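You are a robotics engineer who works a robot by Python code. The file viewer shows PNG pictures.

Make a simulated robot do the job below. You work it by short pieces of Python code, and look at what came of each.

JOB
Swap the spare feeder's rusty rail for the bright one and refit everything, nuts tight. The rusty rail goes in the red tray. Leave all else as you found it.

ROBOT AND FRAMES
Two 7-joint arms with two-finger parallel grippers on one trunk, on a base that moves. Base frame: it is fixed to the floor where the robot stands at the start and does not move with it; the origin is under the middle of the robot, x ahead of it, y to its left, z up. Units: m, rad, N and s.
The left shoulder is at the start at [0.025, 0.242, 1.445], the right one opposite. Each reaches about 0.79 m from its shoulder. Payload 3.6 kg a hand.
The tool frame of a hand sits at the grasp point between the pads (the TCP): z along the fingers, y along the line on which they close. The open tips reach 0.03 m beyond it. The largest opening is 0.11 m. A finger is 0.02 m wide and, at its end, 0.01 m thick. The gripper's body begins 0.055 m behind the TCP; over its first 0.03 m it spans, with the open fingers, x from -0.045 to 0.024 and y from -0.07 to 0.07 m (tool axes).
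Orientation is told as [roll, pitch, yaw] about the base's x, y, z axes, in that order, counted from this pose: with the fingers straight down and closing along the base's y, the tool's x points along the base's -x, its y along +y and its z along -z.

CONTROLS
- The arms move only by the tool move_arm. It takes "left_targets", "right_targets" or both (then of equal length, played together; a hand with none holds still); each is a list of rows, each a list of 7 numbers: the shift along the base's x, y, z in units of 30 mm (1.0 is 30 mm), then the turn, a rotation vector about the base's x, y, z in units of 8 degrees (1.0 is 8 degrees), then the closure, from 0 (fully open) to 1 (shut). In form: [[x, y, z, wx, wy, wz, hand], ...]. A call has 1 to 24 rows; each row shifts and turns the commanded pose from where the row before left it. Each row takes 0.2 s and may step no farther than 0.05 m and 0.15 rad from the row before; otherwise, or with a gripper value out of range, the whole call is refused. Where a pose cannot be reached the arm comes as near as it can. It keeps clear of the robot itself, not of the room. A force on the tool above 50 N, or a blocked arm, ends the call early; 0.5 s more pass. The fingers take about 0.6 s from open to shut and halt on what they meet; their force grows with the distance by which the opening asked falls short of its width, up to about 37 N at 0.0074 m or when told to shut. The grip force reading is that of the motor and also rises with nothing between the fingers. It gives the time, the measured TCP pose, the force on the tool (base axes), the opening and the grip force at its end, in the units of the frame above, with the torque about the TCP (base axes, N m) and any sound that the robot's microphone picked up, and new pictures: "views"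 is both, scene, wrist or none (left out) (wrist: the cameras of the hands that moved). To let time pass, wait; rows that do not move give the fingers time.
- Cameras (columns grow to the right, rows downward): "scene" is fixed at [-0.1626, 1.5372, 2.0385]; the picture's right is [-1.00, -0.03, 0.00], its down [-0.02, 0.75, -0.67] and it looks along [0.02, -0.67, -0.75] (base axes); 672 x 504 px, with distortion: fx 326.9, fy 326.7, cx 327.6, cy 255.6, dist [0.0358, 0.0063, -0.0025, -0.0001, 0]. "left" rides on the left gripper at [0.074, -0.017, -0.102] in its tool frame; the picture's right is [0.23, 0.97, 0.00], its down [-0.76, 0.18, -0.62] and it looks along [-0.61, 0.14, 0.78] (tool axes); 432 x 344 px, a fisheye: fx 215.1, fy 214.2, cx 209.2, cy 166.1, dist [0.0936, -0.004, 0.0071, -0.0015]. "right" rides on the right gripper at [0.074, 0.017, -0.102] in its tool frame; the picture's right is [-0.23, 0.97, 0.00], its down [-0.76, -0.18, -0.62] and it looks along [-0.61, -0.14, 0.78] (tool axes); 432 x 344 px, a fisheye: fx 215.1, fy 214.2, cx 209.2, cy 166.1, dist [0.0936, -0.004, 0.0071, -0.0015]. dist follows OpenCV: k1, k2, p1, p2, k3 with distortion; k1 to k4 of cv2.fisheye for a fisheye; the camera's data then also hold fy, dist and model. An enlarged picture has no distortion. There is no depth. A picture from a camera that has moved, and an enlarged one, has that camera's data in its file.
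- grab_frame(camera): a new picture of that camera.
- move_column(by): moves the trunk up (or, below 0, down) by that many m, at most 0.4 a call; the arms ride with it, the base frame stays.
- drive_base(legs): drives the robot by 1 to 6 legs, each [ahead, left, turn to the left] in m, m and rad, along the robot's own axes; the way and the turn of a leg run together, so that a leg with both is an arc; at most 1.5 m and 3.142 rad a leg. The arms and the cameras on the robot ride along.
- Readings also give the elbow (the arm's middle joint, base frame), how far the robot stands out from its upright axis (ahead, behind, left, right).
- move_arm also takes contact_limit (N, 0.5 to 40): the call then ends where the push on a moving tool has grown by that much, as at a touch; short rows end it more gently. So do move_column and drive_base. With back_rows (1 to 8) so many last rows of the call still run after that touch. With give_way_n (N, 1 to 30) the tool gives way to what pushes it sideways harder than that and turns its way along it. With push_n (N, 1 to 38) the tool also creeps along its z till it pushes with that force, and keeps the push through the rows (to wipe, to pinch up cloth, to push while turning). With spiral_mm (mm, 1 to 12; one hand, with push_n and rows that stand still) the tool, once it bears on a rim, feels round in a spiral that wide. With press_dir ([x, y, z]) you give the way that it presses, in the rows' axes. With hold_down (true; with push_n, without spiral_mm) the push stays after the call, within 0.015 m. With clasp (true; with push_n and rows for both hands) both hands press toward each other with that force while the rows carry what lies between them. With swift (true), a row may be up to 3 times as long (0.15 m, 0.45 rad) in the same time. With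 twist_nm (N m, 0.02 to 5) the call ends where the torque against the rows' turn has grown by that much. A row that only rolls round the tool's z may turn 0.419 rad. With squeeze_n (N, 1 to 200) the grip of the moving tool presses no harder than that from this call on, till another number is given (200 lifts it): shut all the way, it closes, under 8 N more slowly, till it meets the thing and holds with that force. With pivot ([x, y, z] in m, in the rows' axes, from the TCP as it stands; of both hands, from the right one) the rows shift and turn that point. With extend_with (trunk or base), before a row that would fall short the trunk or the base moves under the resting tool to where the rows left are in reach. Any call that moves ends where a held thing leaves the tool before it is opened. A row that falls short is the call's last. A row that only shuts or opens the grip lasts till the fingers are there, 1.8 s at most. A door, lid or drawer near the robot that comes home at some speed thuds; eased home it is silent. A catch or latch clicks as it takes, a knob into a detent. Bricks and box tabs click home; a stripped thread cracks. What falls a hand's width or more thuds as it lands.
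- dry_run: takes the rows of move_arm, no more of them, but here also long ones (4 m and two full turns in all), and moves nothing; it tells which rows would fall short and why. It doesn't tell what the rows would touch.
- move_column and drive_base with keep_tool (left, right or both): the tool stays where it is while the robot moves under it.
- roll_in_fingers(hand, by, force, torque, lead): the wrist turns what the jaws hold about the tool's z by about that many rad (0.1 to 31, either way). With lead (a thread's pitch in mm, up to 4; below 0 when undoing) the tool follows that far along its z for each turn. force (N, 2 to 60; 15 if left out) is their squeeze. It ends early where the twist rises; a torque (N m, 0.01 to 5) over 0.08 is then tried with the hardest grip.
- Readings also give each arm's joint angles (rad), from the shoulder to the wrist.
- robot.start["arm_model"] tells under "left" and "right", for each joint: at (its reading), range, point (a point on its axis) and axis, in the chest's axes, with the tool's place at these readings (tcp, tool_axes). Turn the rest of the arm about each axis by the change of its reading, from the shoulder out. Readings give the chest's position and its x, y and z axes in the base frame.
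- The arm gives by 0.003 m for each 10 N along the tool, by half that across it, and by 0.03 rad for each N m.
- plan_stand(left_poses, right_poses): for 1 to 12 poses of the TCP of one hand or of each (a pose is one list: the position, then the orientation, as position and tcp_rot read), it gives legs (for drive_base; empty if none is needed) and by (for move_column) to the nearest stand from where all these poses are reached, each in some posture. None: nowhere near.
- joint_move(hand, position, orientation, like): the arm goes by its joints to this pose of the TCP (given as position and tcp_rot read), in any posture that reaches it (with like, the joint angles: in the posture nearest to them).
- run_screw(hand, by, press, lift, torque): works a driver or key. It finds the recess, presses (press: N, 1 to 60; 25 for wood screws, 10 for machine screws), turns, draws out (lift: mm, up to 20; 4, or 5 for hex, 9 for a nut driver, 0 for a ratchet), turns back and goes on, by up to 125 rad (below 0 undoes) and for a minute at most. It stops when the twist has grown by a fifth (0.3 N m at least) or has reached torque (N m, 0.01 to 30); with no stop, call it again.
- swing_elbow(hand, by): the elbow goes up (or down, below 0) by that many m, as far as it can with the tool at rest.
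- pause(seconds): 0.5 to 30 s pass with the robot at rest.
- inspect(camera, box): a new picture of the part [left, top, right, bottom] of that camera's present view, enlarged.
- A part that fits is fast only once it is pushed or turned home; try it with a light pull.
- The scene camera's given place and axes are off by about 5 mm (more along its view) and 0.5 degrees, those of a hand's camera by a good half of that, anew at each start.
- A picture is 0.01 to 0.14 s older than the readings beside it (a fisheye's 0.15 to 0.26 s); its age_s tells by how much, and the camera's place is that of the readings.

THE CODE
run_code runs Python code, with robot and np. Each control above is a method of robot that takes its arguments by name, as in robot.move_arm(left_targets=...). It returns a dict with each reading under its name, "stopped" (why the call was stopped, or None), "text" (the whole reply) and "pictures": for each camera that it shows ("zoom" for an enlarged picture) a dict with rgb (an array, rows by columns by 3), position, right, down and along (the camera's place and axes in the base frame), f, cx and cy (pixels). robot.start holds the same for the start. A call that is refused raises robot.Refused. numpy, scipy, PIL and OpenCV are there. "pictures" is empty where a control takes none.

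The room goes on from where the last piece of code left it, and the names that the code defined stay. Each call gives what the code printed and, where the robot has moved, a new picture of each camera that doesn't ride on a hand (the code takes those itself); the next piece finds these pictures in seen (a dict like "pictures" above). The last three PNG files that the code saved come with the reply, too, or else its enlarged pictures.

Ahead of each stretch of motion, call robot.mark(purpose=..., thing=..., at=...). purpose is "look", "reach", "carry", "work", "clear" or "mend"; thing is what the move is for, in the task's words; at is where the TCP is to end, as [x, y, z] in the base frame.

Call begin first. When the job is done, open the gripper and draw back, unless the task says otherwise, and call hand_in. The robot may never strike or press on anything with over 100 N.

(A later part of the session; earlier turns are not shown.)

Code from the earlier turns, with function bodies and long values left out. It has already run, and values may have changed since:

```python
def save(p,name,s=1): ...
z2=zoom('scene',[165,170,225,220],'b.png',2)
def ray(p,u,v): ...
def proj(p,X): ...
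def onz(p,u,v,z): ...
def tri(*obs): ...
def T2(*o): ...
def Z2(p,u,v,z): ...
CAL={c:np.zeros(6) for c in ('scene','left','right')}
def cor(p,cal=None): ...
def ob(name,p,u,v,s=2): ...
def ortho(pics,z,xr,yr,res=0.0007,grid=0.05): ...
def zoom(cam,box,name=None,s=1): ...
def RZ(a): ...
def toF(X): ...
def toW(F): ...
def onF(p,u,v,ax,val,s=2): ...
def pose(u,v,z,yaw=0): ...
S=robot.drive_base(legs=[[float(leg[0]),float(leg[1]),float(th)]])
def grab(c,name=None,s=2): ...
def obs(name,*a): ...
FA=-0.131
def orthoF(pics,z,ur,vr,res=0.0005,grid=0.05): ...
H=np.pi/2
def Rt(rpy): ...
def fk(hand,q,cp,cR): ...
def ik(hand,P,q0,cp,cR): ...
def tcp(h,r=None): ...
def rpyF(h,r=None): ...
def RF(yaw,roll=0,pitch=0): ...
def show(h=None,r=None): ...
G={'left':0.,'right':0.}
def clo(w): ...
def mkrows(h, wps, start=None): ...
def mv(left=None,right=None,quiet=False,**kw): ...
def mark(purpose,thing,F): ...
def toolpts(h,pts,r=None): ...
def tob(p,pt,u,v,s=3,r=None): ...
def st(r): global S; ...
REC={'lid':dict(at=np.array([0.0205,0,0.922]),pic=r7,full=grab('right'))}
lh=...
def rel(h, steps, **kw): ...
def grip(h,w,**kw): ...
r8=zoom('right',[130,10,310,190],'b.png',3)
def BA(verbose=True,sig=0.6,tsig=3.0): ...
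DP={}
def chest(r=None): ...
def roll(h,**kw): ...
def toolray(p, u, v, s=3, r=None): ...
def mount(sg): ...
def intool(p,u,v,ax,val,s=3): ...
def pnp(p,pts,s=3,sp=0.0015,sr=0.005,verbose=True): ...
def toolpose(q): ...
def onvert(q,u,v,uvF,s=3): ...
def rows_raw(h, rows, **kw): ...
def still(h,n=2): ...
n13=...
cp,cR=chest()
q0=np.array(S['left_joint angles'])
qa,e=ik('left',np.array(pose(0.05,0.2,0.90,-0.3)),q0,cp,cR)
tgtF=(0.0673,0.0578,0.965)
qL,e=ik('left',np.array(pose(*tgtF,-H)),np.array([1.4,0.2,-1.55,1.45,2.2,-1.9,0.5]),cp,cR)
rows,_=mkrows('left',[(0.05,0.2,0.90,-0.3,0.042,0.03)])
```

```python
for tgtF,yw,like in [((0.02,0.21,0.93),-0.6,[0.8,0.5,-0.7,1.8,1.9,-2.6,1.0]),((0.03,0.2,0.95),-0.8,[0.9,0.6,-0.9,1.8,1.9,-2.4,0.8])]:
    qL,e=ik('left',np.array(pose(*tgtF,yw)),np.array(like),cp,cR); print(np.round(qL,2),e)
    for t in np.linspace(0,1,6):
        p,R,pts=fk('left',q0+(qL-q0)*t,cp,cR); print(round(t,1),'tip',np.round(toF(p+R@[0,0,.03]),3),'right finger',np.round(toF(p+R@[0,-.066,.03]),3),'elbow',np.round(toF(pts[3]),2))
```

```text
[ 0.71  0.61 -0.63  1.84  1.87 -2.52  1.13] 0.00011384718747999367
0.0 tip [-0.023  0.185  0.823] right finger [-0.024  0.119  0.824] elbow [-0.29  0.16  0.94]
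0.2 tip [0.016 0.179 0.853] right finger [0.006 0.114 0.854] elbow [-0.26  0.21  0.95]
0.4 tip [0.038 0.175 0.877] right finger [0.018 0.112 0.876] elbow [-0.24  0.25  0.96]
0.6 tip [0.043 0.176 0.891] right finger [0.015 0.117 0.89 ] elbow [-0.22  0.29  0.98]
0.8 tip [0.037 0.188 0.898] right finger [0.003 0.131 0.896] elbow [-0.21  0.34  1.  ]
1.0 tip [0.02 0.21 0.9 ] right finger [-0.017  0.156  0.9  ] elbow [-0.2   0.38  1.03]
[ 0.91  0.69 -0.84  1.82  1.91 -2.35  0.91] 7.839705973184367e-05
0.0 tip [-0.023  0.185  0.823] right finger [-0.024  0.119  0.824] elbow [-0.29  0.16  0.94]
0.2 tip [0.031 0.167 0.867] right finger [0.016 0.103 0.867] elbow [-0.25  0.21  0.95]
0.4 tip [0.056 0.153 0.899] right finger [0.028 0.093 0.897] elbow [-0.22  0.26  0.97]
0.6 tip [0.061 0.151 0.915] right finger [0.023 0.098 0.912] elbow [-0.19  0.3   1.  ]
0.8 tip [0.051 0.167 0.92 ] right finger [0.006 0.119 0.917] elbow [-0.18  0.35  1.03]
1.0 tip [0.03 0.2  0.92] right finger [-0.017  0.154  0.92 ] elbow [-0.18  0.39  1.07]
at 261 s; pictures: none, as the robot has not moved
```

```python
_mv=mv
def mv(left=None,right=None,quiet=False,dwell=0,**kw):
    ex=[(None,None,None,None,None)]*dwell
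    return _mv(None if left is None else list(left)+ex,None if right is None else list(right)+ex,quiet,**kw)
mark('reach','rear top nut',[0.0673,0.0578,0.9185])
Pq=pose(0.02,0.21,0.93,-0.6)
st(robot.joint_move(hand='left',position=[float(x) for x in Pq[:3]],orientation=[0,0,float(Pq[5])],like=[0.71,0.61,-0.63,1.84,1.87,-2.52,1.13])); show('left')
wl=[(0.05,0.13,0.965,-1.2,0.06),(0.0673,0.0578,0.955,-H,0.042,0.025)]
rows,_=mkrows('left',wl); d=robot.dry_run(left_targets=rows); print(d['text'])
if 'fall short' not in d['text']:
    mv(left=wl,dwell=1); g=grab('left','a.png'); l3=zoom('left',[90,0,300,190],'b.png',3)
```

```text
left F [0.02   0.2094 0.929 ] rot [ 0.001 -0.001 -0.602] w 0.1101 g 0.1 f [ 1.2 -0.4 -0.4] tq [0.01, -0.01, -0.01] q [ 0.74  0.64 -0.68  1.84  1.86 -2.46  1.1 ]
every row is in reach
left F [0.0669 0.0562 0.9552] rot [ 0.     0.004 -1.568] w 0.0419 g 0.1 f [-0.4 -0.3  0. ] tq [0.0, -0.03, 0.0] q [ 1.04  0.26 -0.94  1.52  1.84 -2.44  0.32]
  | left joints allow a turn about the tool's z of: [3.491, -2.793]
at 266 s; pictures: scene, a.png, b.png
```

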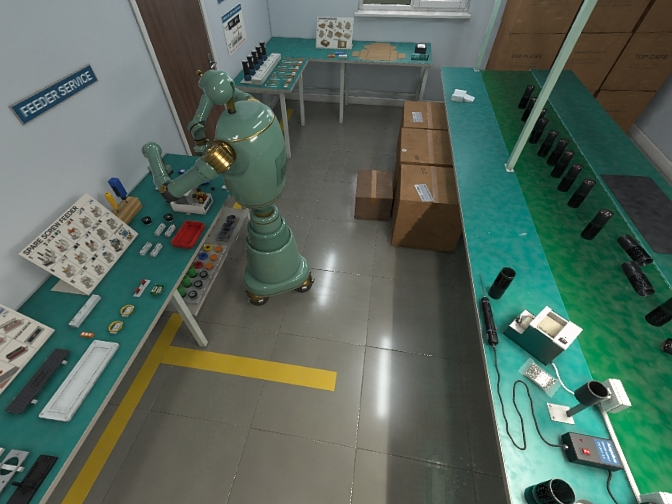

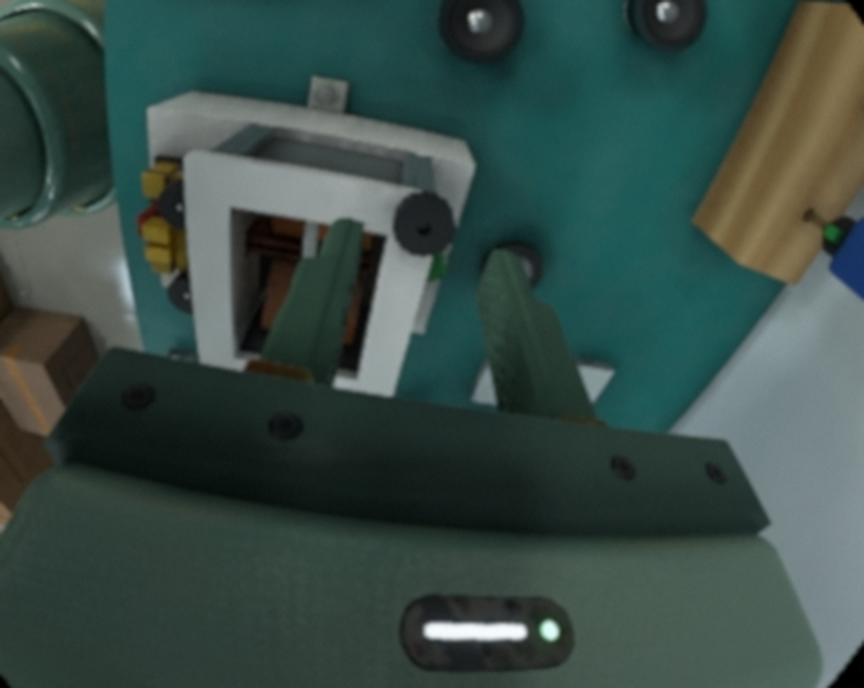

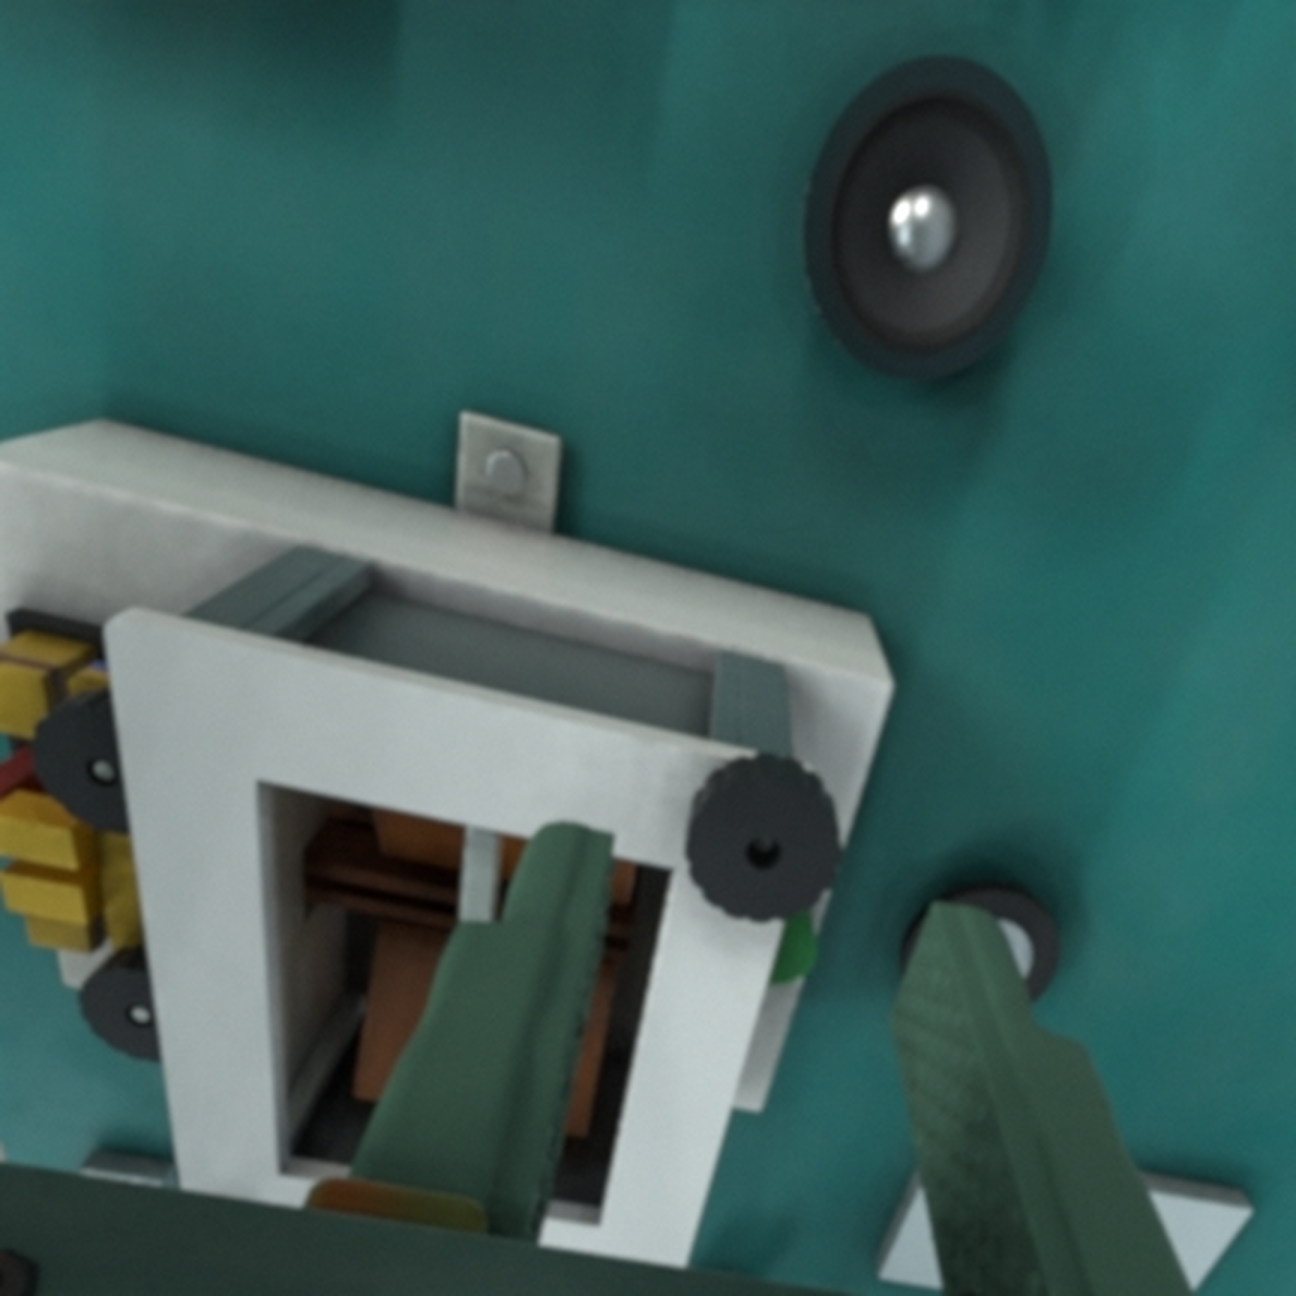

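```python
obs('nB',(l3,763,853)); obs('sL',(l3,103,770)); obs('sR',(l3,141,1013)); obs('tabL',(l3,506,470)); obs('bb2',(l3,101,418))
obs('btBL',(l3,896,685),(z2,177,672)); obs('opFL',(l3,259,780),(lh,895,745)); obs('opFR',(l3,280,1174)); obs('opBR',(l3,601,1226),(r8,1159,627))
obs('fb0',(l3,878,1277)) if False else None
tob(l3,[.01,-.021,.03],614,832); tob(l3,[.01,.021,.03],932,900)
P=BA(verbose=['nB','nF','sL','sR','opFL','opFR','opBR','btBL','bt2','bb2','tabL'])
def fixed(p):
    k=(p['cam'],)+tuple(np.round(p['position'],4)); q=cor(p,{p['cam']:CAL[p['cam']]+DP[k]}); q['hand']=p['cam']; q['cam']='fix'; return q
q=fixed(l3); print(toolpose(q))
print('opBL',onF(q,672,870,2,0.886,3),'outer',onF(q,400,682,2,0.886,3),onF(q,140,900,2,0.886,3),onF(q,720,1150,2,0.886,3))
print('thickness',onvert(q,281,1158,toF(P['opFR'])[:2]))
```

```text
{'scene': array([ 0.0028, -0.0106, -0.0026,  0.0026,  0.0008, -0.0047]), 'left': array([-0.004 ,  0.001 ,  0.0021, -0.0013,  0.0007,  0.0053]), 'right': array([ 0.0008,  0.0025, -0.0024,  0.001 , -0.0005, -0.0033])}
bb2 [-0.0983  0.0638  0.7501] sd [0.5 0.5 0.4] [0.0, 0.3, 0.5, 0.1]
bt2 [-0.0981  0.064   0.8082] sd [0.5 0.5 0.6] [0.2, 0.0, 1.0, 0.4]
btBL [0.0973 0.0627 0.8081] sd [0.6 0.7 0.9] [0.3, 0.2]
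nB [0.067  0.0575 0.8997] sd [0.4 0.4 0.6] [0.2, 0.4, 0.6]
nF [-0.0281 -0.0572  0.8993] sd [0.3 0.4 0.5] [0.4, 0.4, 0.5, 0.6, 0.2, 0.6, 0.6]
opBR [ 0.0542 -0.0454  0.8846] sd [0.5 0.7 1.1] [0.1, 0.0]
opFL [-0.0151  0.0446  0.885 ] sd [0.4 0.5 0.9] [0.3, 0.4]
opFR [-0.0159 -0.0445  0.886 ] sd [0.4 0.4 0.5] [0.7, 0.3, 1.2, 0.4, 0.7, 1.2]
sL [-0.0525  0.028   0.8606] sd [0.4 0.4 0.5] [0.3, 0.5, 0.4, 0.2, 0.3, 0.4, 0.2]
sR [-0.0526 -0.028   0.8603] sd [0.4 0.4 0.5] [0.3, 0.6, 0.6, 0.5, 0.2, 0.6, 0.3, 0.3, 0.1, 0.3, 0.5, 0.1]
tabL [-0.0009  0.0758  0.7546] sd [0.5 0.6 0.7] [0.1, 0.2, 0.6, 0.2]
tool [[-2.0, 2.2], [-1.1, 1.8], [-6.8, 3.3], [4.3, -2.6], [0.6, -2.1], [4.1, -1.6], [2.6, 0.6], [-0.7, 0.0]]
pose dev [[-1.2, 1.9, -0.6, -0.3, 0.9, 1.1], [-0.5, -0.3, 0.5, -0.4, -0.3, -0.1], [0.5, -2.3, 0.7, -0.1, -0.7, -0.5], [-1.5, 1.3, -0.0, 0.4, -0.5, -0.2], [0.3, -0.4, 0.0, 0.7, 0.7, -0.2], [0.8, 1.0, 0.1, 0.5, -0.3, -0.2], [-1.0, -0.7, 1.2, -0.6, 0.0, 0.3], [1.2, -2.5, -1.5, -1.5, 0.1, -0.2], [1.2, 1.0, 0.1, 0.6, -0.6, -0.1], [-2.1, 1.6, -0.8, 0.8, 1.0, -0.3], [1.8, -0.1, 0.2, -0.4, -0.6, 0.1]]
(array([0.0659, 0.0567, 0.9547]), array([-0.0022,  0.0044, -1.5705]))
opBL [0.0539 0.0446 0.886 ] outer [0.0073 0.0659 0.886 ] [-0.0363  0.0176  0.886 ] [ 0.0754 -0.016   0.886 ]
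thickness [-0.0166 -0.0442  0.881 ]
at 266 s; pictures: none, as the robot has not moved
```

```python
o=clo(0.034)
rows_raw('left',[(0.0011,0.0008,-0.012,0.002,-0.004,0,clo(0.038)),(0,0,-0.012,0,0,0,o),(0,0,-0.008,0,0,0,o),(0,0,-0.0042,0,0,0,o),(0,0,0,0,0,0,o)])
m0=zoom('left',[155,80,265,190],'a.png',3)
grip('left',0,squeeze_n=30)
mark('work','rear top nut',[0.067,0.0575,0.922])
rows_raw('left',[(0,0,0,0,0,0.025,1)]*2+still('left',3))
m1=zoom('left',[155,80,265,190],'b.png',3)
```

```text
left F [0.0699 0.0582 0.9188] rot [ 0.     0.005 -1.568] w 0.034 g 0.0 f [ 0.5  0.4 -0.8] tq [-0.01, 0.0, -0.05] q [ 0.95  0.22 -0.89  1.45  1.66 -2.37  0.18]
  | left joints allow a turn about the tool's z of: [3.142, -2.793]
left F [0.0678 0.0578 0.9191] rot [-0.005  0.005 -1.57 ] w 0.0239 g 28.8 f [-9.8  0.3  0.5] tq [0.01, 0.24, 0.07] q [ 0.95  0.22 -0.89  1.46  1.67 -2.37  0.18]
  | left joints allow a turn about the tool's z of: [3.142, -2.793]
left F [0.0677 0.0578 0.9191] rot [-0.004  0.005 -1.52 ] w 0.0239 g 28.6 f [-4.6 -2.4  0.7] tq [0.01, 0.23, -0.09] q [ 0.96  0.23 -0.9   1.46  1.67 -2.37  0.24]
  | left joints allow a turn about the tool's z of: [3.142, -2.793]
at 269 s; pictures: scene, a.png, b.png
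```

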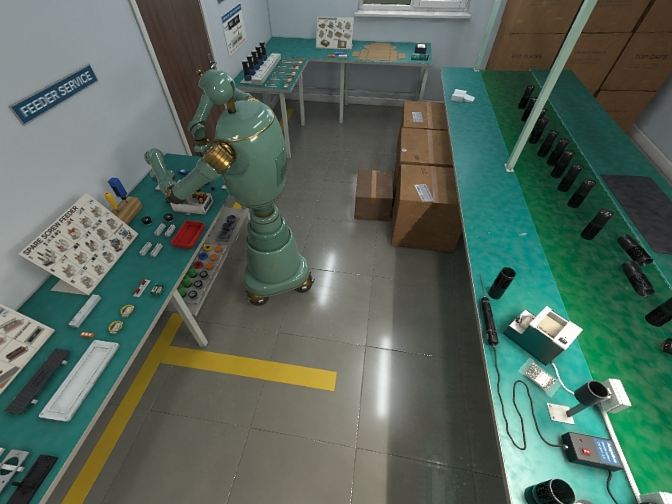

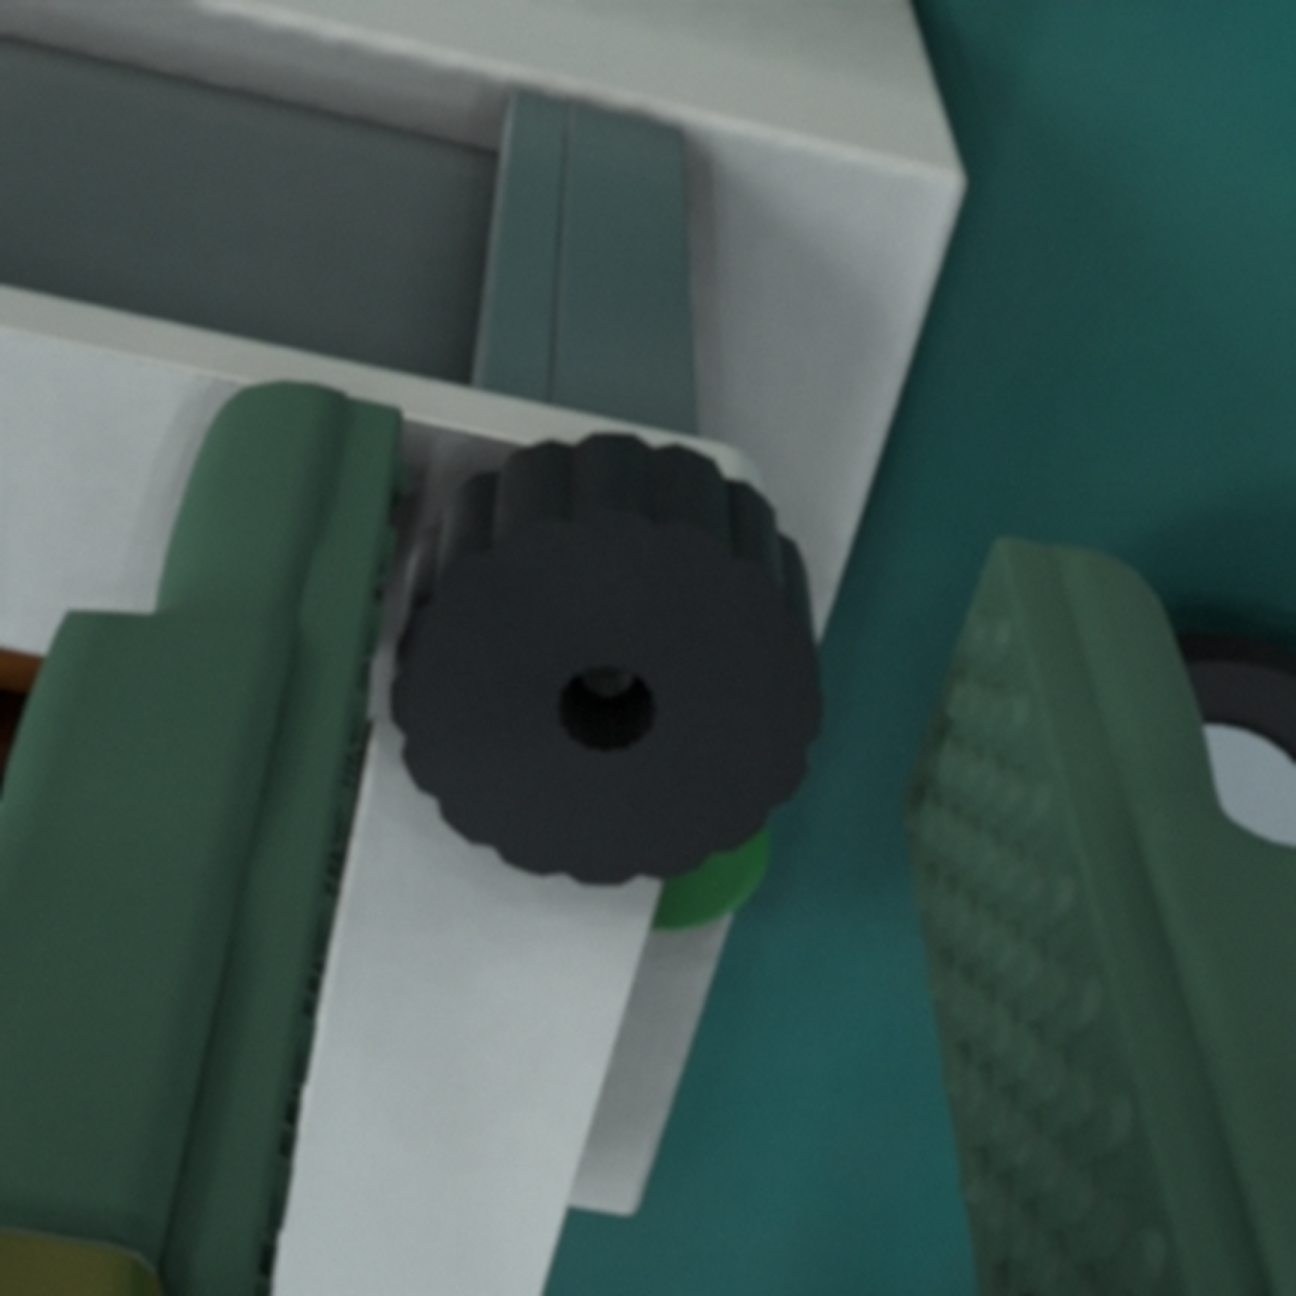

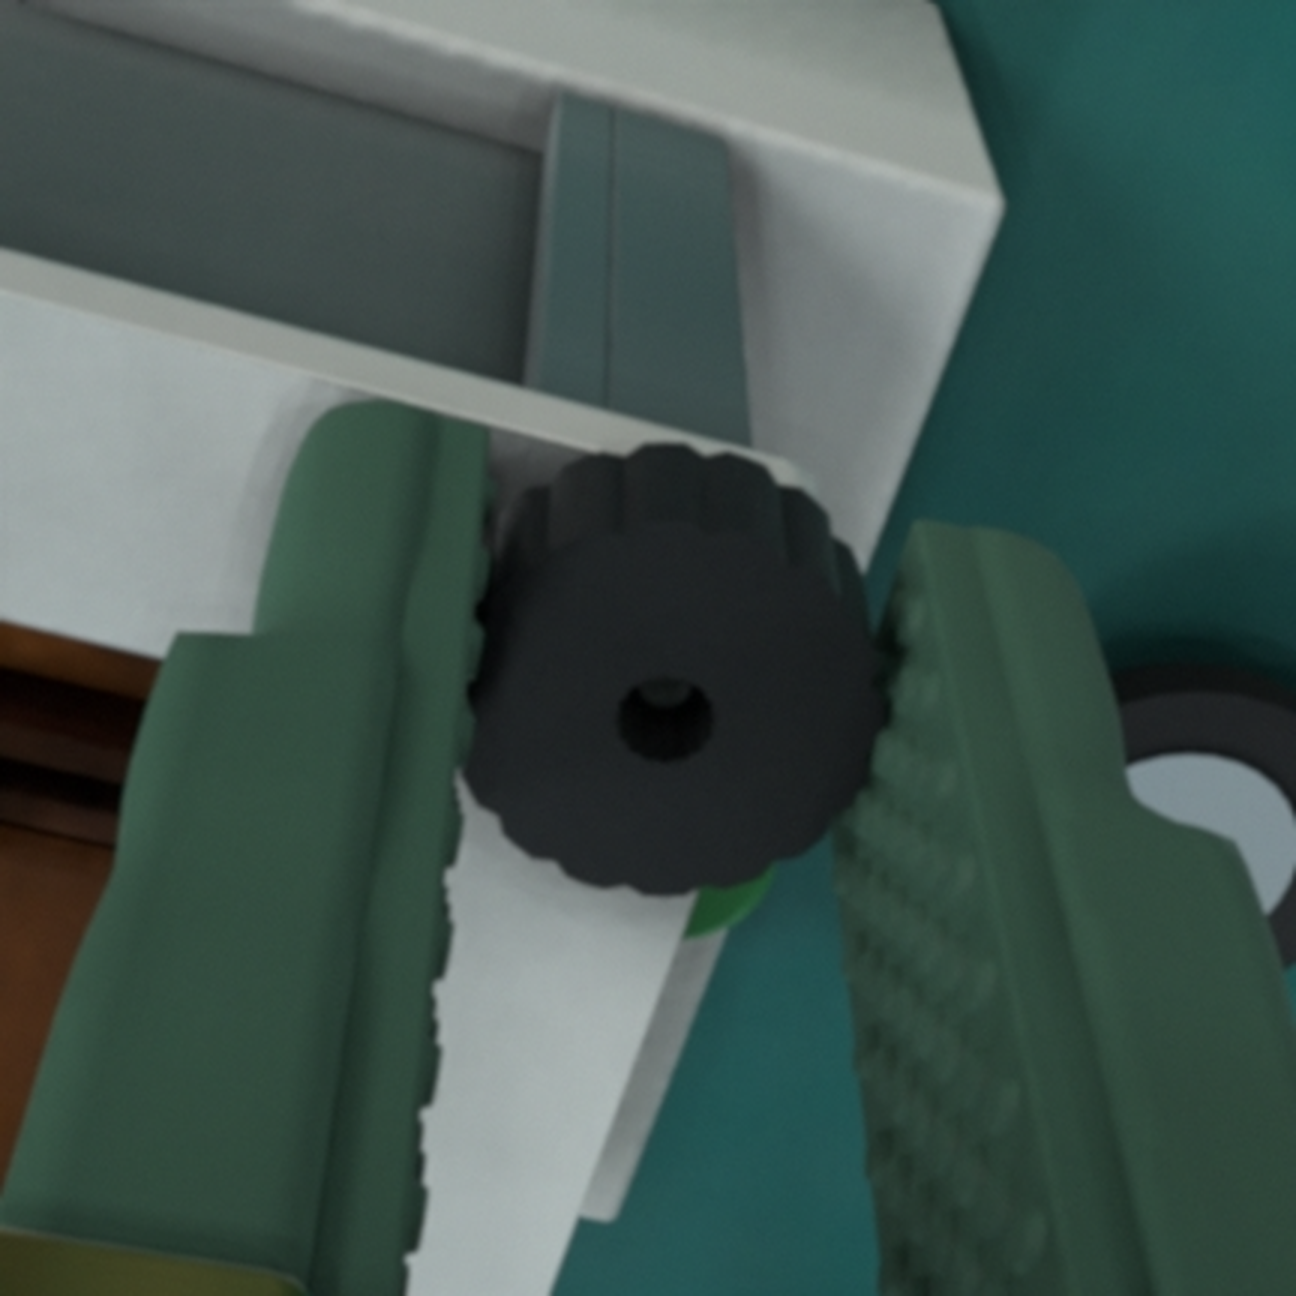

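```python
rows_raw('left',[(-0.0015,-0.0004,0,0,0,0.1,1)]+[(0,0,0.00004,0,0,0.35,1)]*7+still('left',3))
m2=zoom('left',[155,80,265,190],'a.png',3); g=grab('left','b.png')
```

```text
left F [0.0663 0.0568 0.9171] rot [0.002 0.01  1.033] w 0.0239 g 29.1 f [-1.9 -5.1 -0.8] tq [-0.12, -0.07, 0.01] q [ 1.04  0.29 -1.03  1.47  1.71 -2.22  2.76]
  | left joints allow a turn about the tool's z of: [5.76, -0.175]
at 272 s; pictures: scene, a.png, b.png
```

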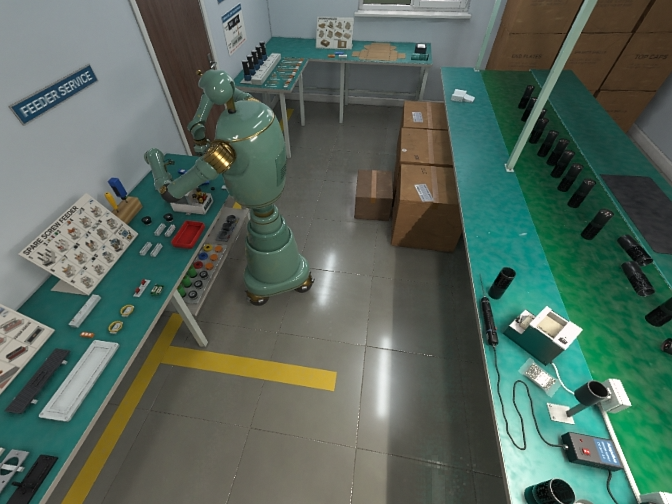

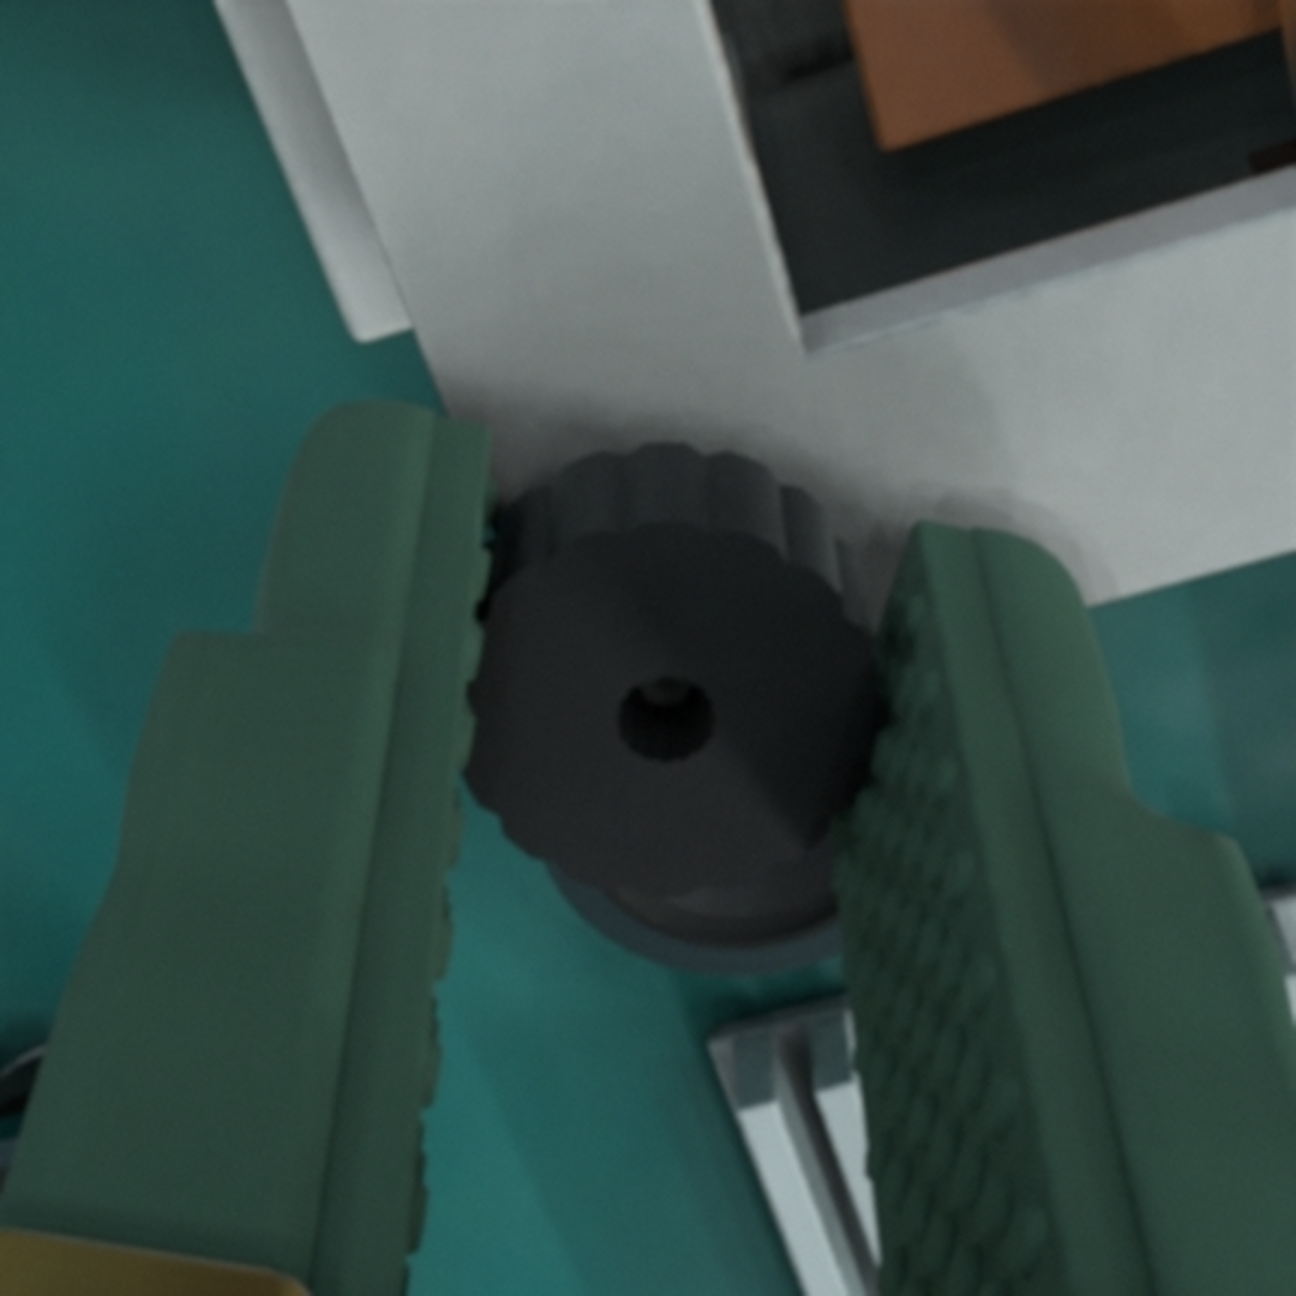

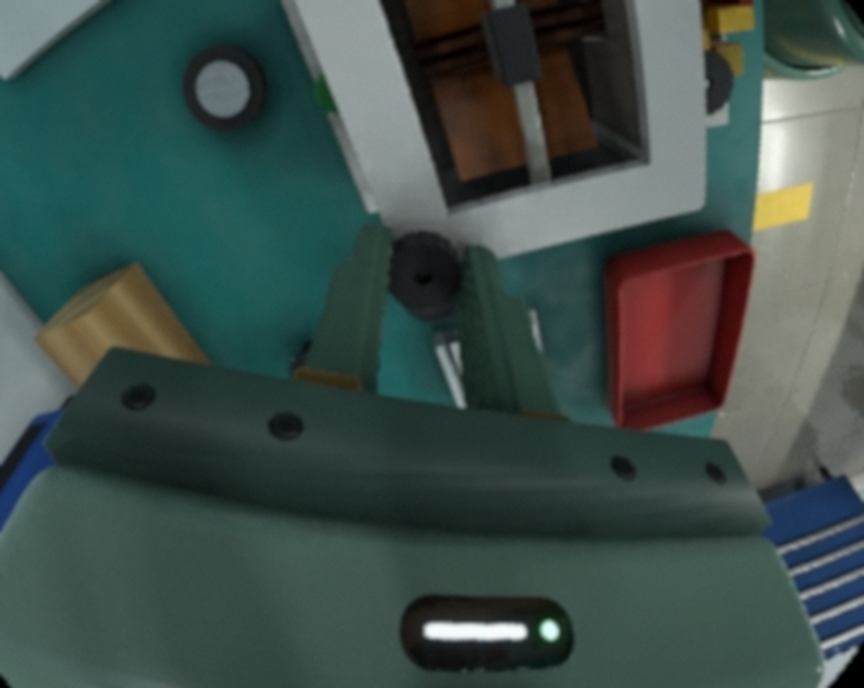

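```python
def fF(h): return np.array(S[h+'_ft_force'])@RZ(FA)
def stroke(h,ang,pull=0.0,back=None,pitch=0.0007,wopen=0.033,centre=True,unpull=0.0,sq=20,**kw):
    # ang>0 undoes (counter-clockwise from above)
    back=ang if back is None else back
    f=fF(h); c=np.clip(f[:2]*0.00018,-0.0012,0.0012)*(np.abs(f[:2])>1.5) if centre and G[h]==1 else np.zeros(2)
    o=clo(wopen); nb=int(np.ceil(abs(back)/0.41)); n=int(np.ceil(abs(ang)/0.41))
    rows=[(c[0],c[1],-unpull,0,0,0,G[h])] if (np.any(c) or unpull) else []
    rows+=[(0,0,0,0,0,0,o)]+[(0,0,0,0,0,-back/nb,o)]*nb+[(0,0,0,0,0,0,o),(0,0,0,0,0,0,1)]
    rows_raw(h,rows,quiet=True,squeeze_n=sq)
    if S['stopped']: show(h); return
    f1=fF(h); z0=tcp(h)[0]
    rows=([(0,0,pull,0,0,0,1)] if pull else [])+[(0,0,pitch*ang/n/(2*np.pi),0,0,ang/n,1)]*n+[(0,0,0,0,0,0,1)]*2
    rows_raw(h,rows,quiet=True,**kw)
    print('grip',np.round(f1,1),z0,'-> end',np.round(fF(h),1),tcp(h)[0],'yaw %.2f'%rpyF(h)[2],'tq',S[h+'_wrist_torque'],'w',S[h+'_width'],S['stopped'] or '',[l for l in S['text'].split('\n') if 'sound' in l or 'heard' in l or 'reach' in l])
for i in range(3):
    stroke('left',5.2)
    if S['stopped'] or np.abs(fF('left')).max()>12: break
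m3=zoom('left',[155,80,265,190],'a.png',3)
```

```text
grip [ 1.  -0.2  0.7] [0.068  0.0572 0.9206] -> end [ 3.2 -3.6  1.2] [0.0675 0.058  0.92  ] yaw 1.04 tq [-0.01, -0.04, -0.02] w 0.024  []
grip [-3.8 -2.3  1. ] [0.0673 0.0563 0.919 ] -> end [-2.5 -1.   0.3] [0.0673 0.0562 0.9188] yaw 1.04 tq [-0.05, 0.03, 0.04] w 0.024  []
grip [ 2.5  0.1 -0.4] [0.0676 0.0563 0.919 ] -> end [2.1 0.7 1.6] [0.0669 0.0578 0.9202] yaw 1.03 tq [0.01, -0.06, 0.01] w 0.024  []
at 295 s; pictures: scene, a.png
```

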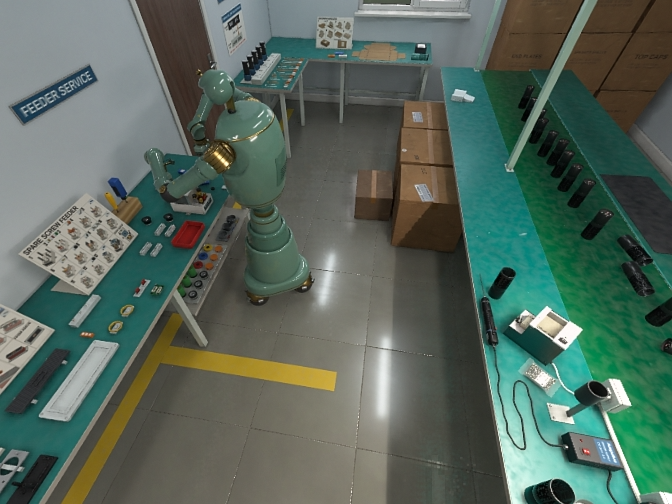

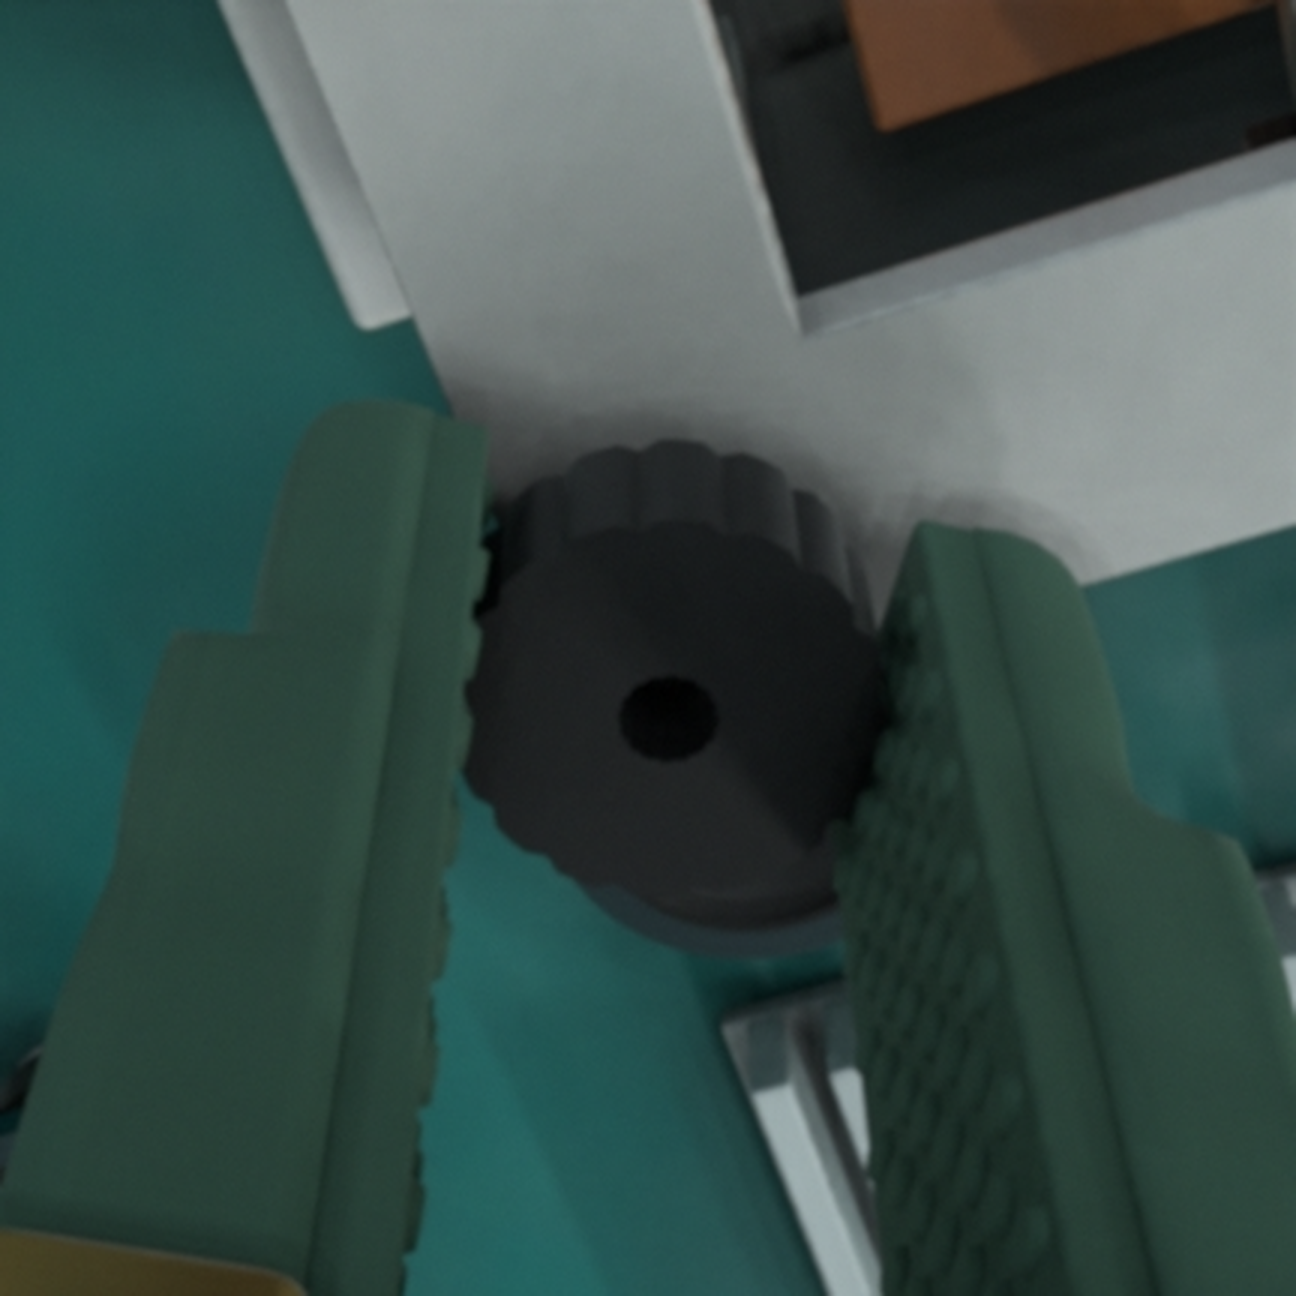

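```python
def undo_until_off(h,ang,nmax=4,**kw):
    up=0
    for i in range(nmax):
        stroke(h,ang,pull=0.003,unpull=up,**kw); up=0.003
        if S['stopped'] or np.abs(fF(h)).max()>14: return False
        if fF(h)[2]>-1.8: return True
    return False
off=undo_until_off('left',5.2); print(off)
m4=zoom('left',[155,80,265,190],'a.png',3)
```

```text
grip [-1.7 -0.   1.9] [0.0668 0.0577 0.9194] -> end [ 1.1  0.9 -5.3] [0.067  0.057  0.9202] yaw 1.04 tq [0.0, -0.07, -0.03] w 0.0239  []
grip [1.9 0.8 1.7] [0.0676 0.0559 0.9189] -> end [ 0.7  0.3 -0.5] [0.0674 0.0576 0.9235] yaw 1.03 tq [0.04, 0.04, -0.02] w 0.0239  []
True
at 311 s; pictures: scene, a.png
```

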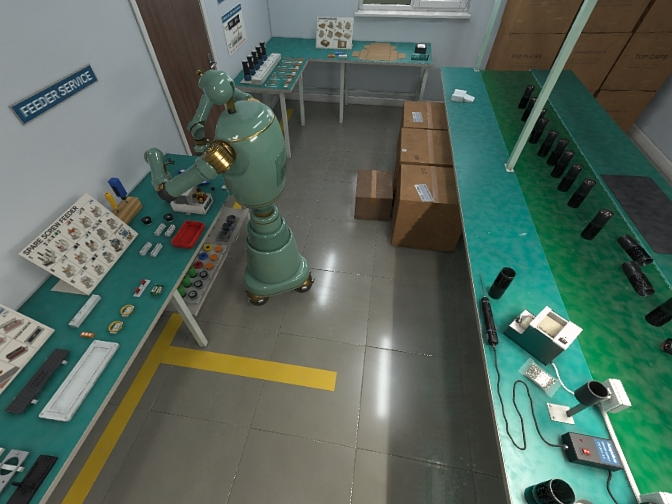

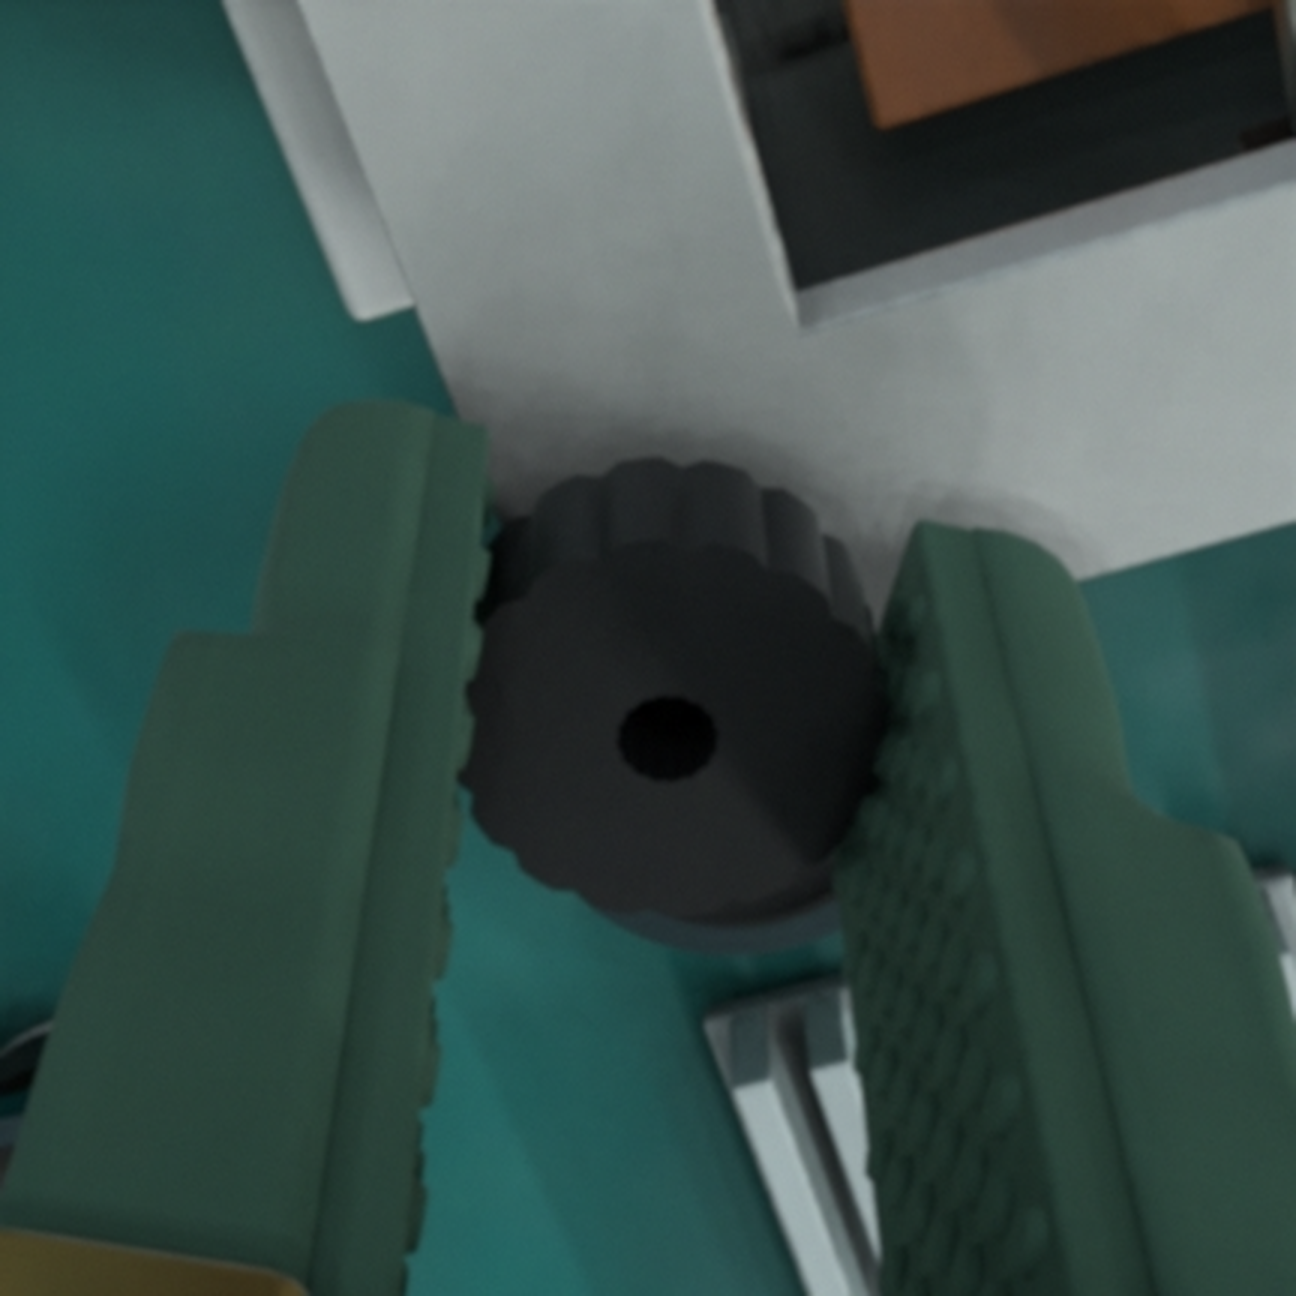

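```python
mark('carry','rear top nut',[-0.015,0.145,0.783])
rows_raw('left',[(0,0,0.004,0,0,0,1)]*2,contact_limit=7)
if not S['stopped']:
    mv(left=[(None,None,0.955,None,None,0.025),(0.03,0.13,0.96,0.0),(-0.015,0.15,0.93,-H),(-0.015,0.145,0.83,-H),(-0.015,0.145,0.789,-H,None,0.021)])
    rel('left',[(0,0,-0.012,0,None,4)],contact_limit=3)
    m5=zoom('left',[155,80,265,190],'a.png',3); g=grab('left','b.png')
```

```text
left F [0.067  0.0572 0.9299] rot [0.003 0.002 1.033] w 0.0239 g 17.4 f [-0.2 -0.5  0.1] tq [0.01, 0.03, 0.01] q [ 1.11  0.32 -1.12  1.48  1.77 -2.17  2.78]
  | left joints allow a turn about the tool's z of: [5.76, -0.175]
left F [-0.0135  0.1461  0.7903] rot [ 0.     0.002 -1.574] w 0.0239 g 17.6 f [-0.7 -0.2 -1. ] tq [0.0, -0.01, -0.02] q [ 0.52  0.46 -0.79  1.66  1.29 -2.02 -0.14]
  | left joints allow a turn about the tool's z of: [2.967, -3.665]
left F [-0.0133  0.1454  0.7811] rot [ 0.     0.002 -1.574] w 0.0239 g 17.7 f [-1.  -0.3  2.4] tq [0.0, 0.02, 0.01] q [ 0.52  0.44 -0.8   1.63  1.25 -1.98 -0.18]
STOPPED stopped in row 4 (left hand): the force on the tool changed by as much as was asked; the commanded pose now lies on the row's line, as far along as the tool got
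  | left joints allow a turn about the tool's z of: [2.793, -3.491]
  | stopped in row 4 (left hand): the force on the tool changed by as much as was asked; the commanded pose now lies on the row's line, as far along as the tool got
at 319 s; pictures: scene, a.png, b.png
```

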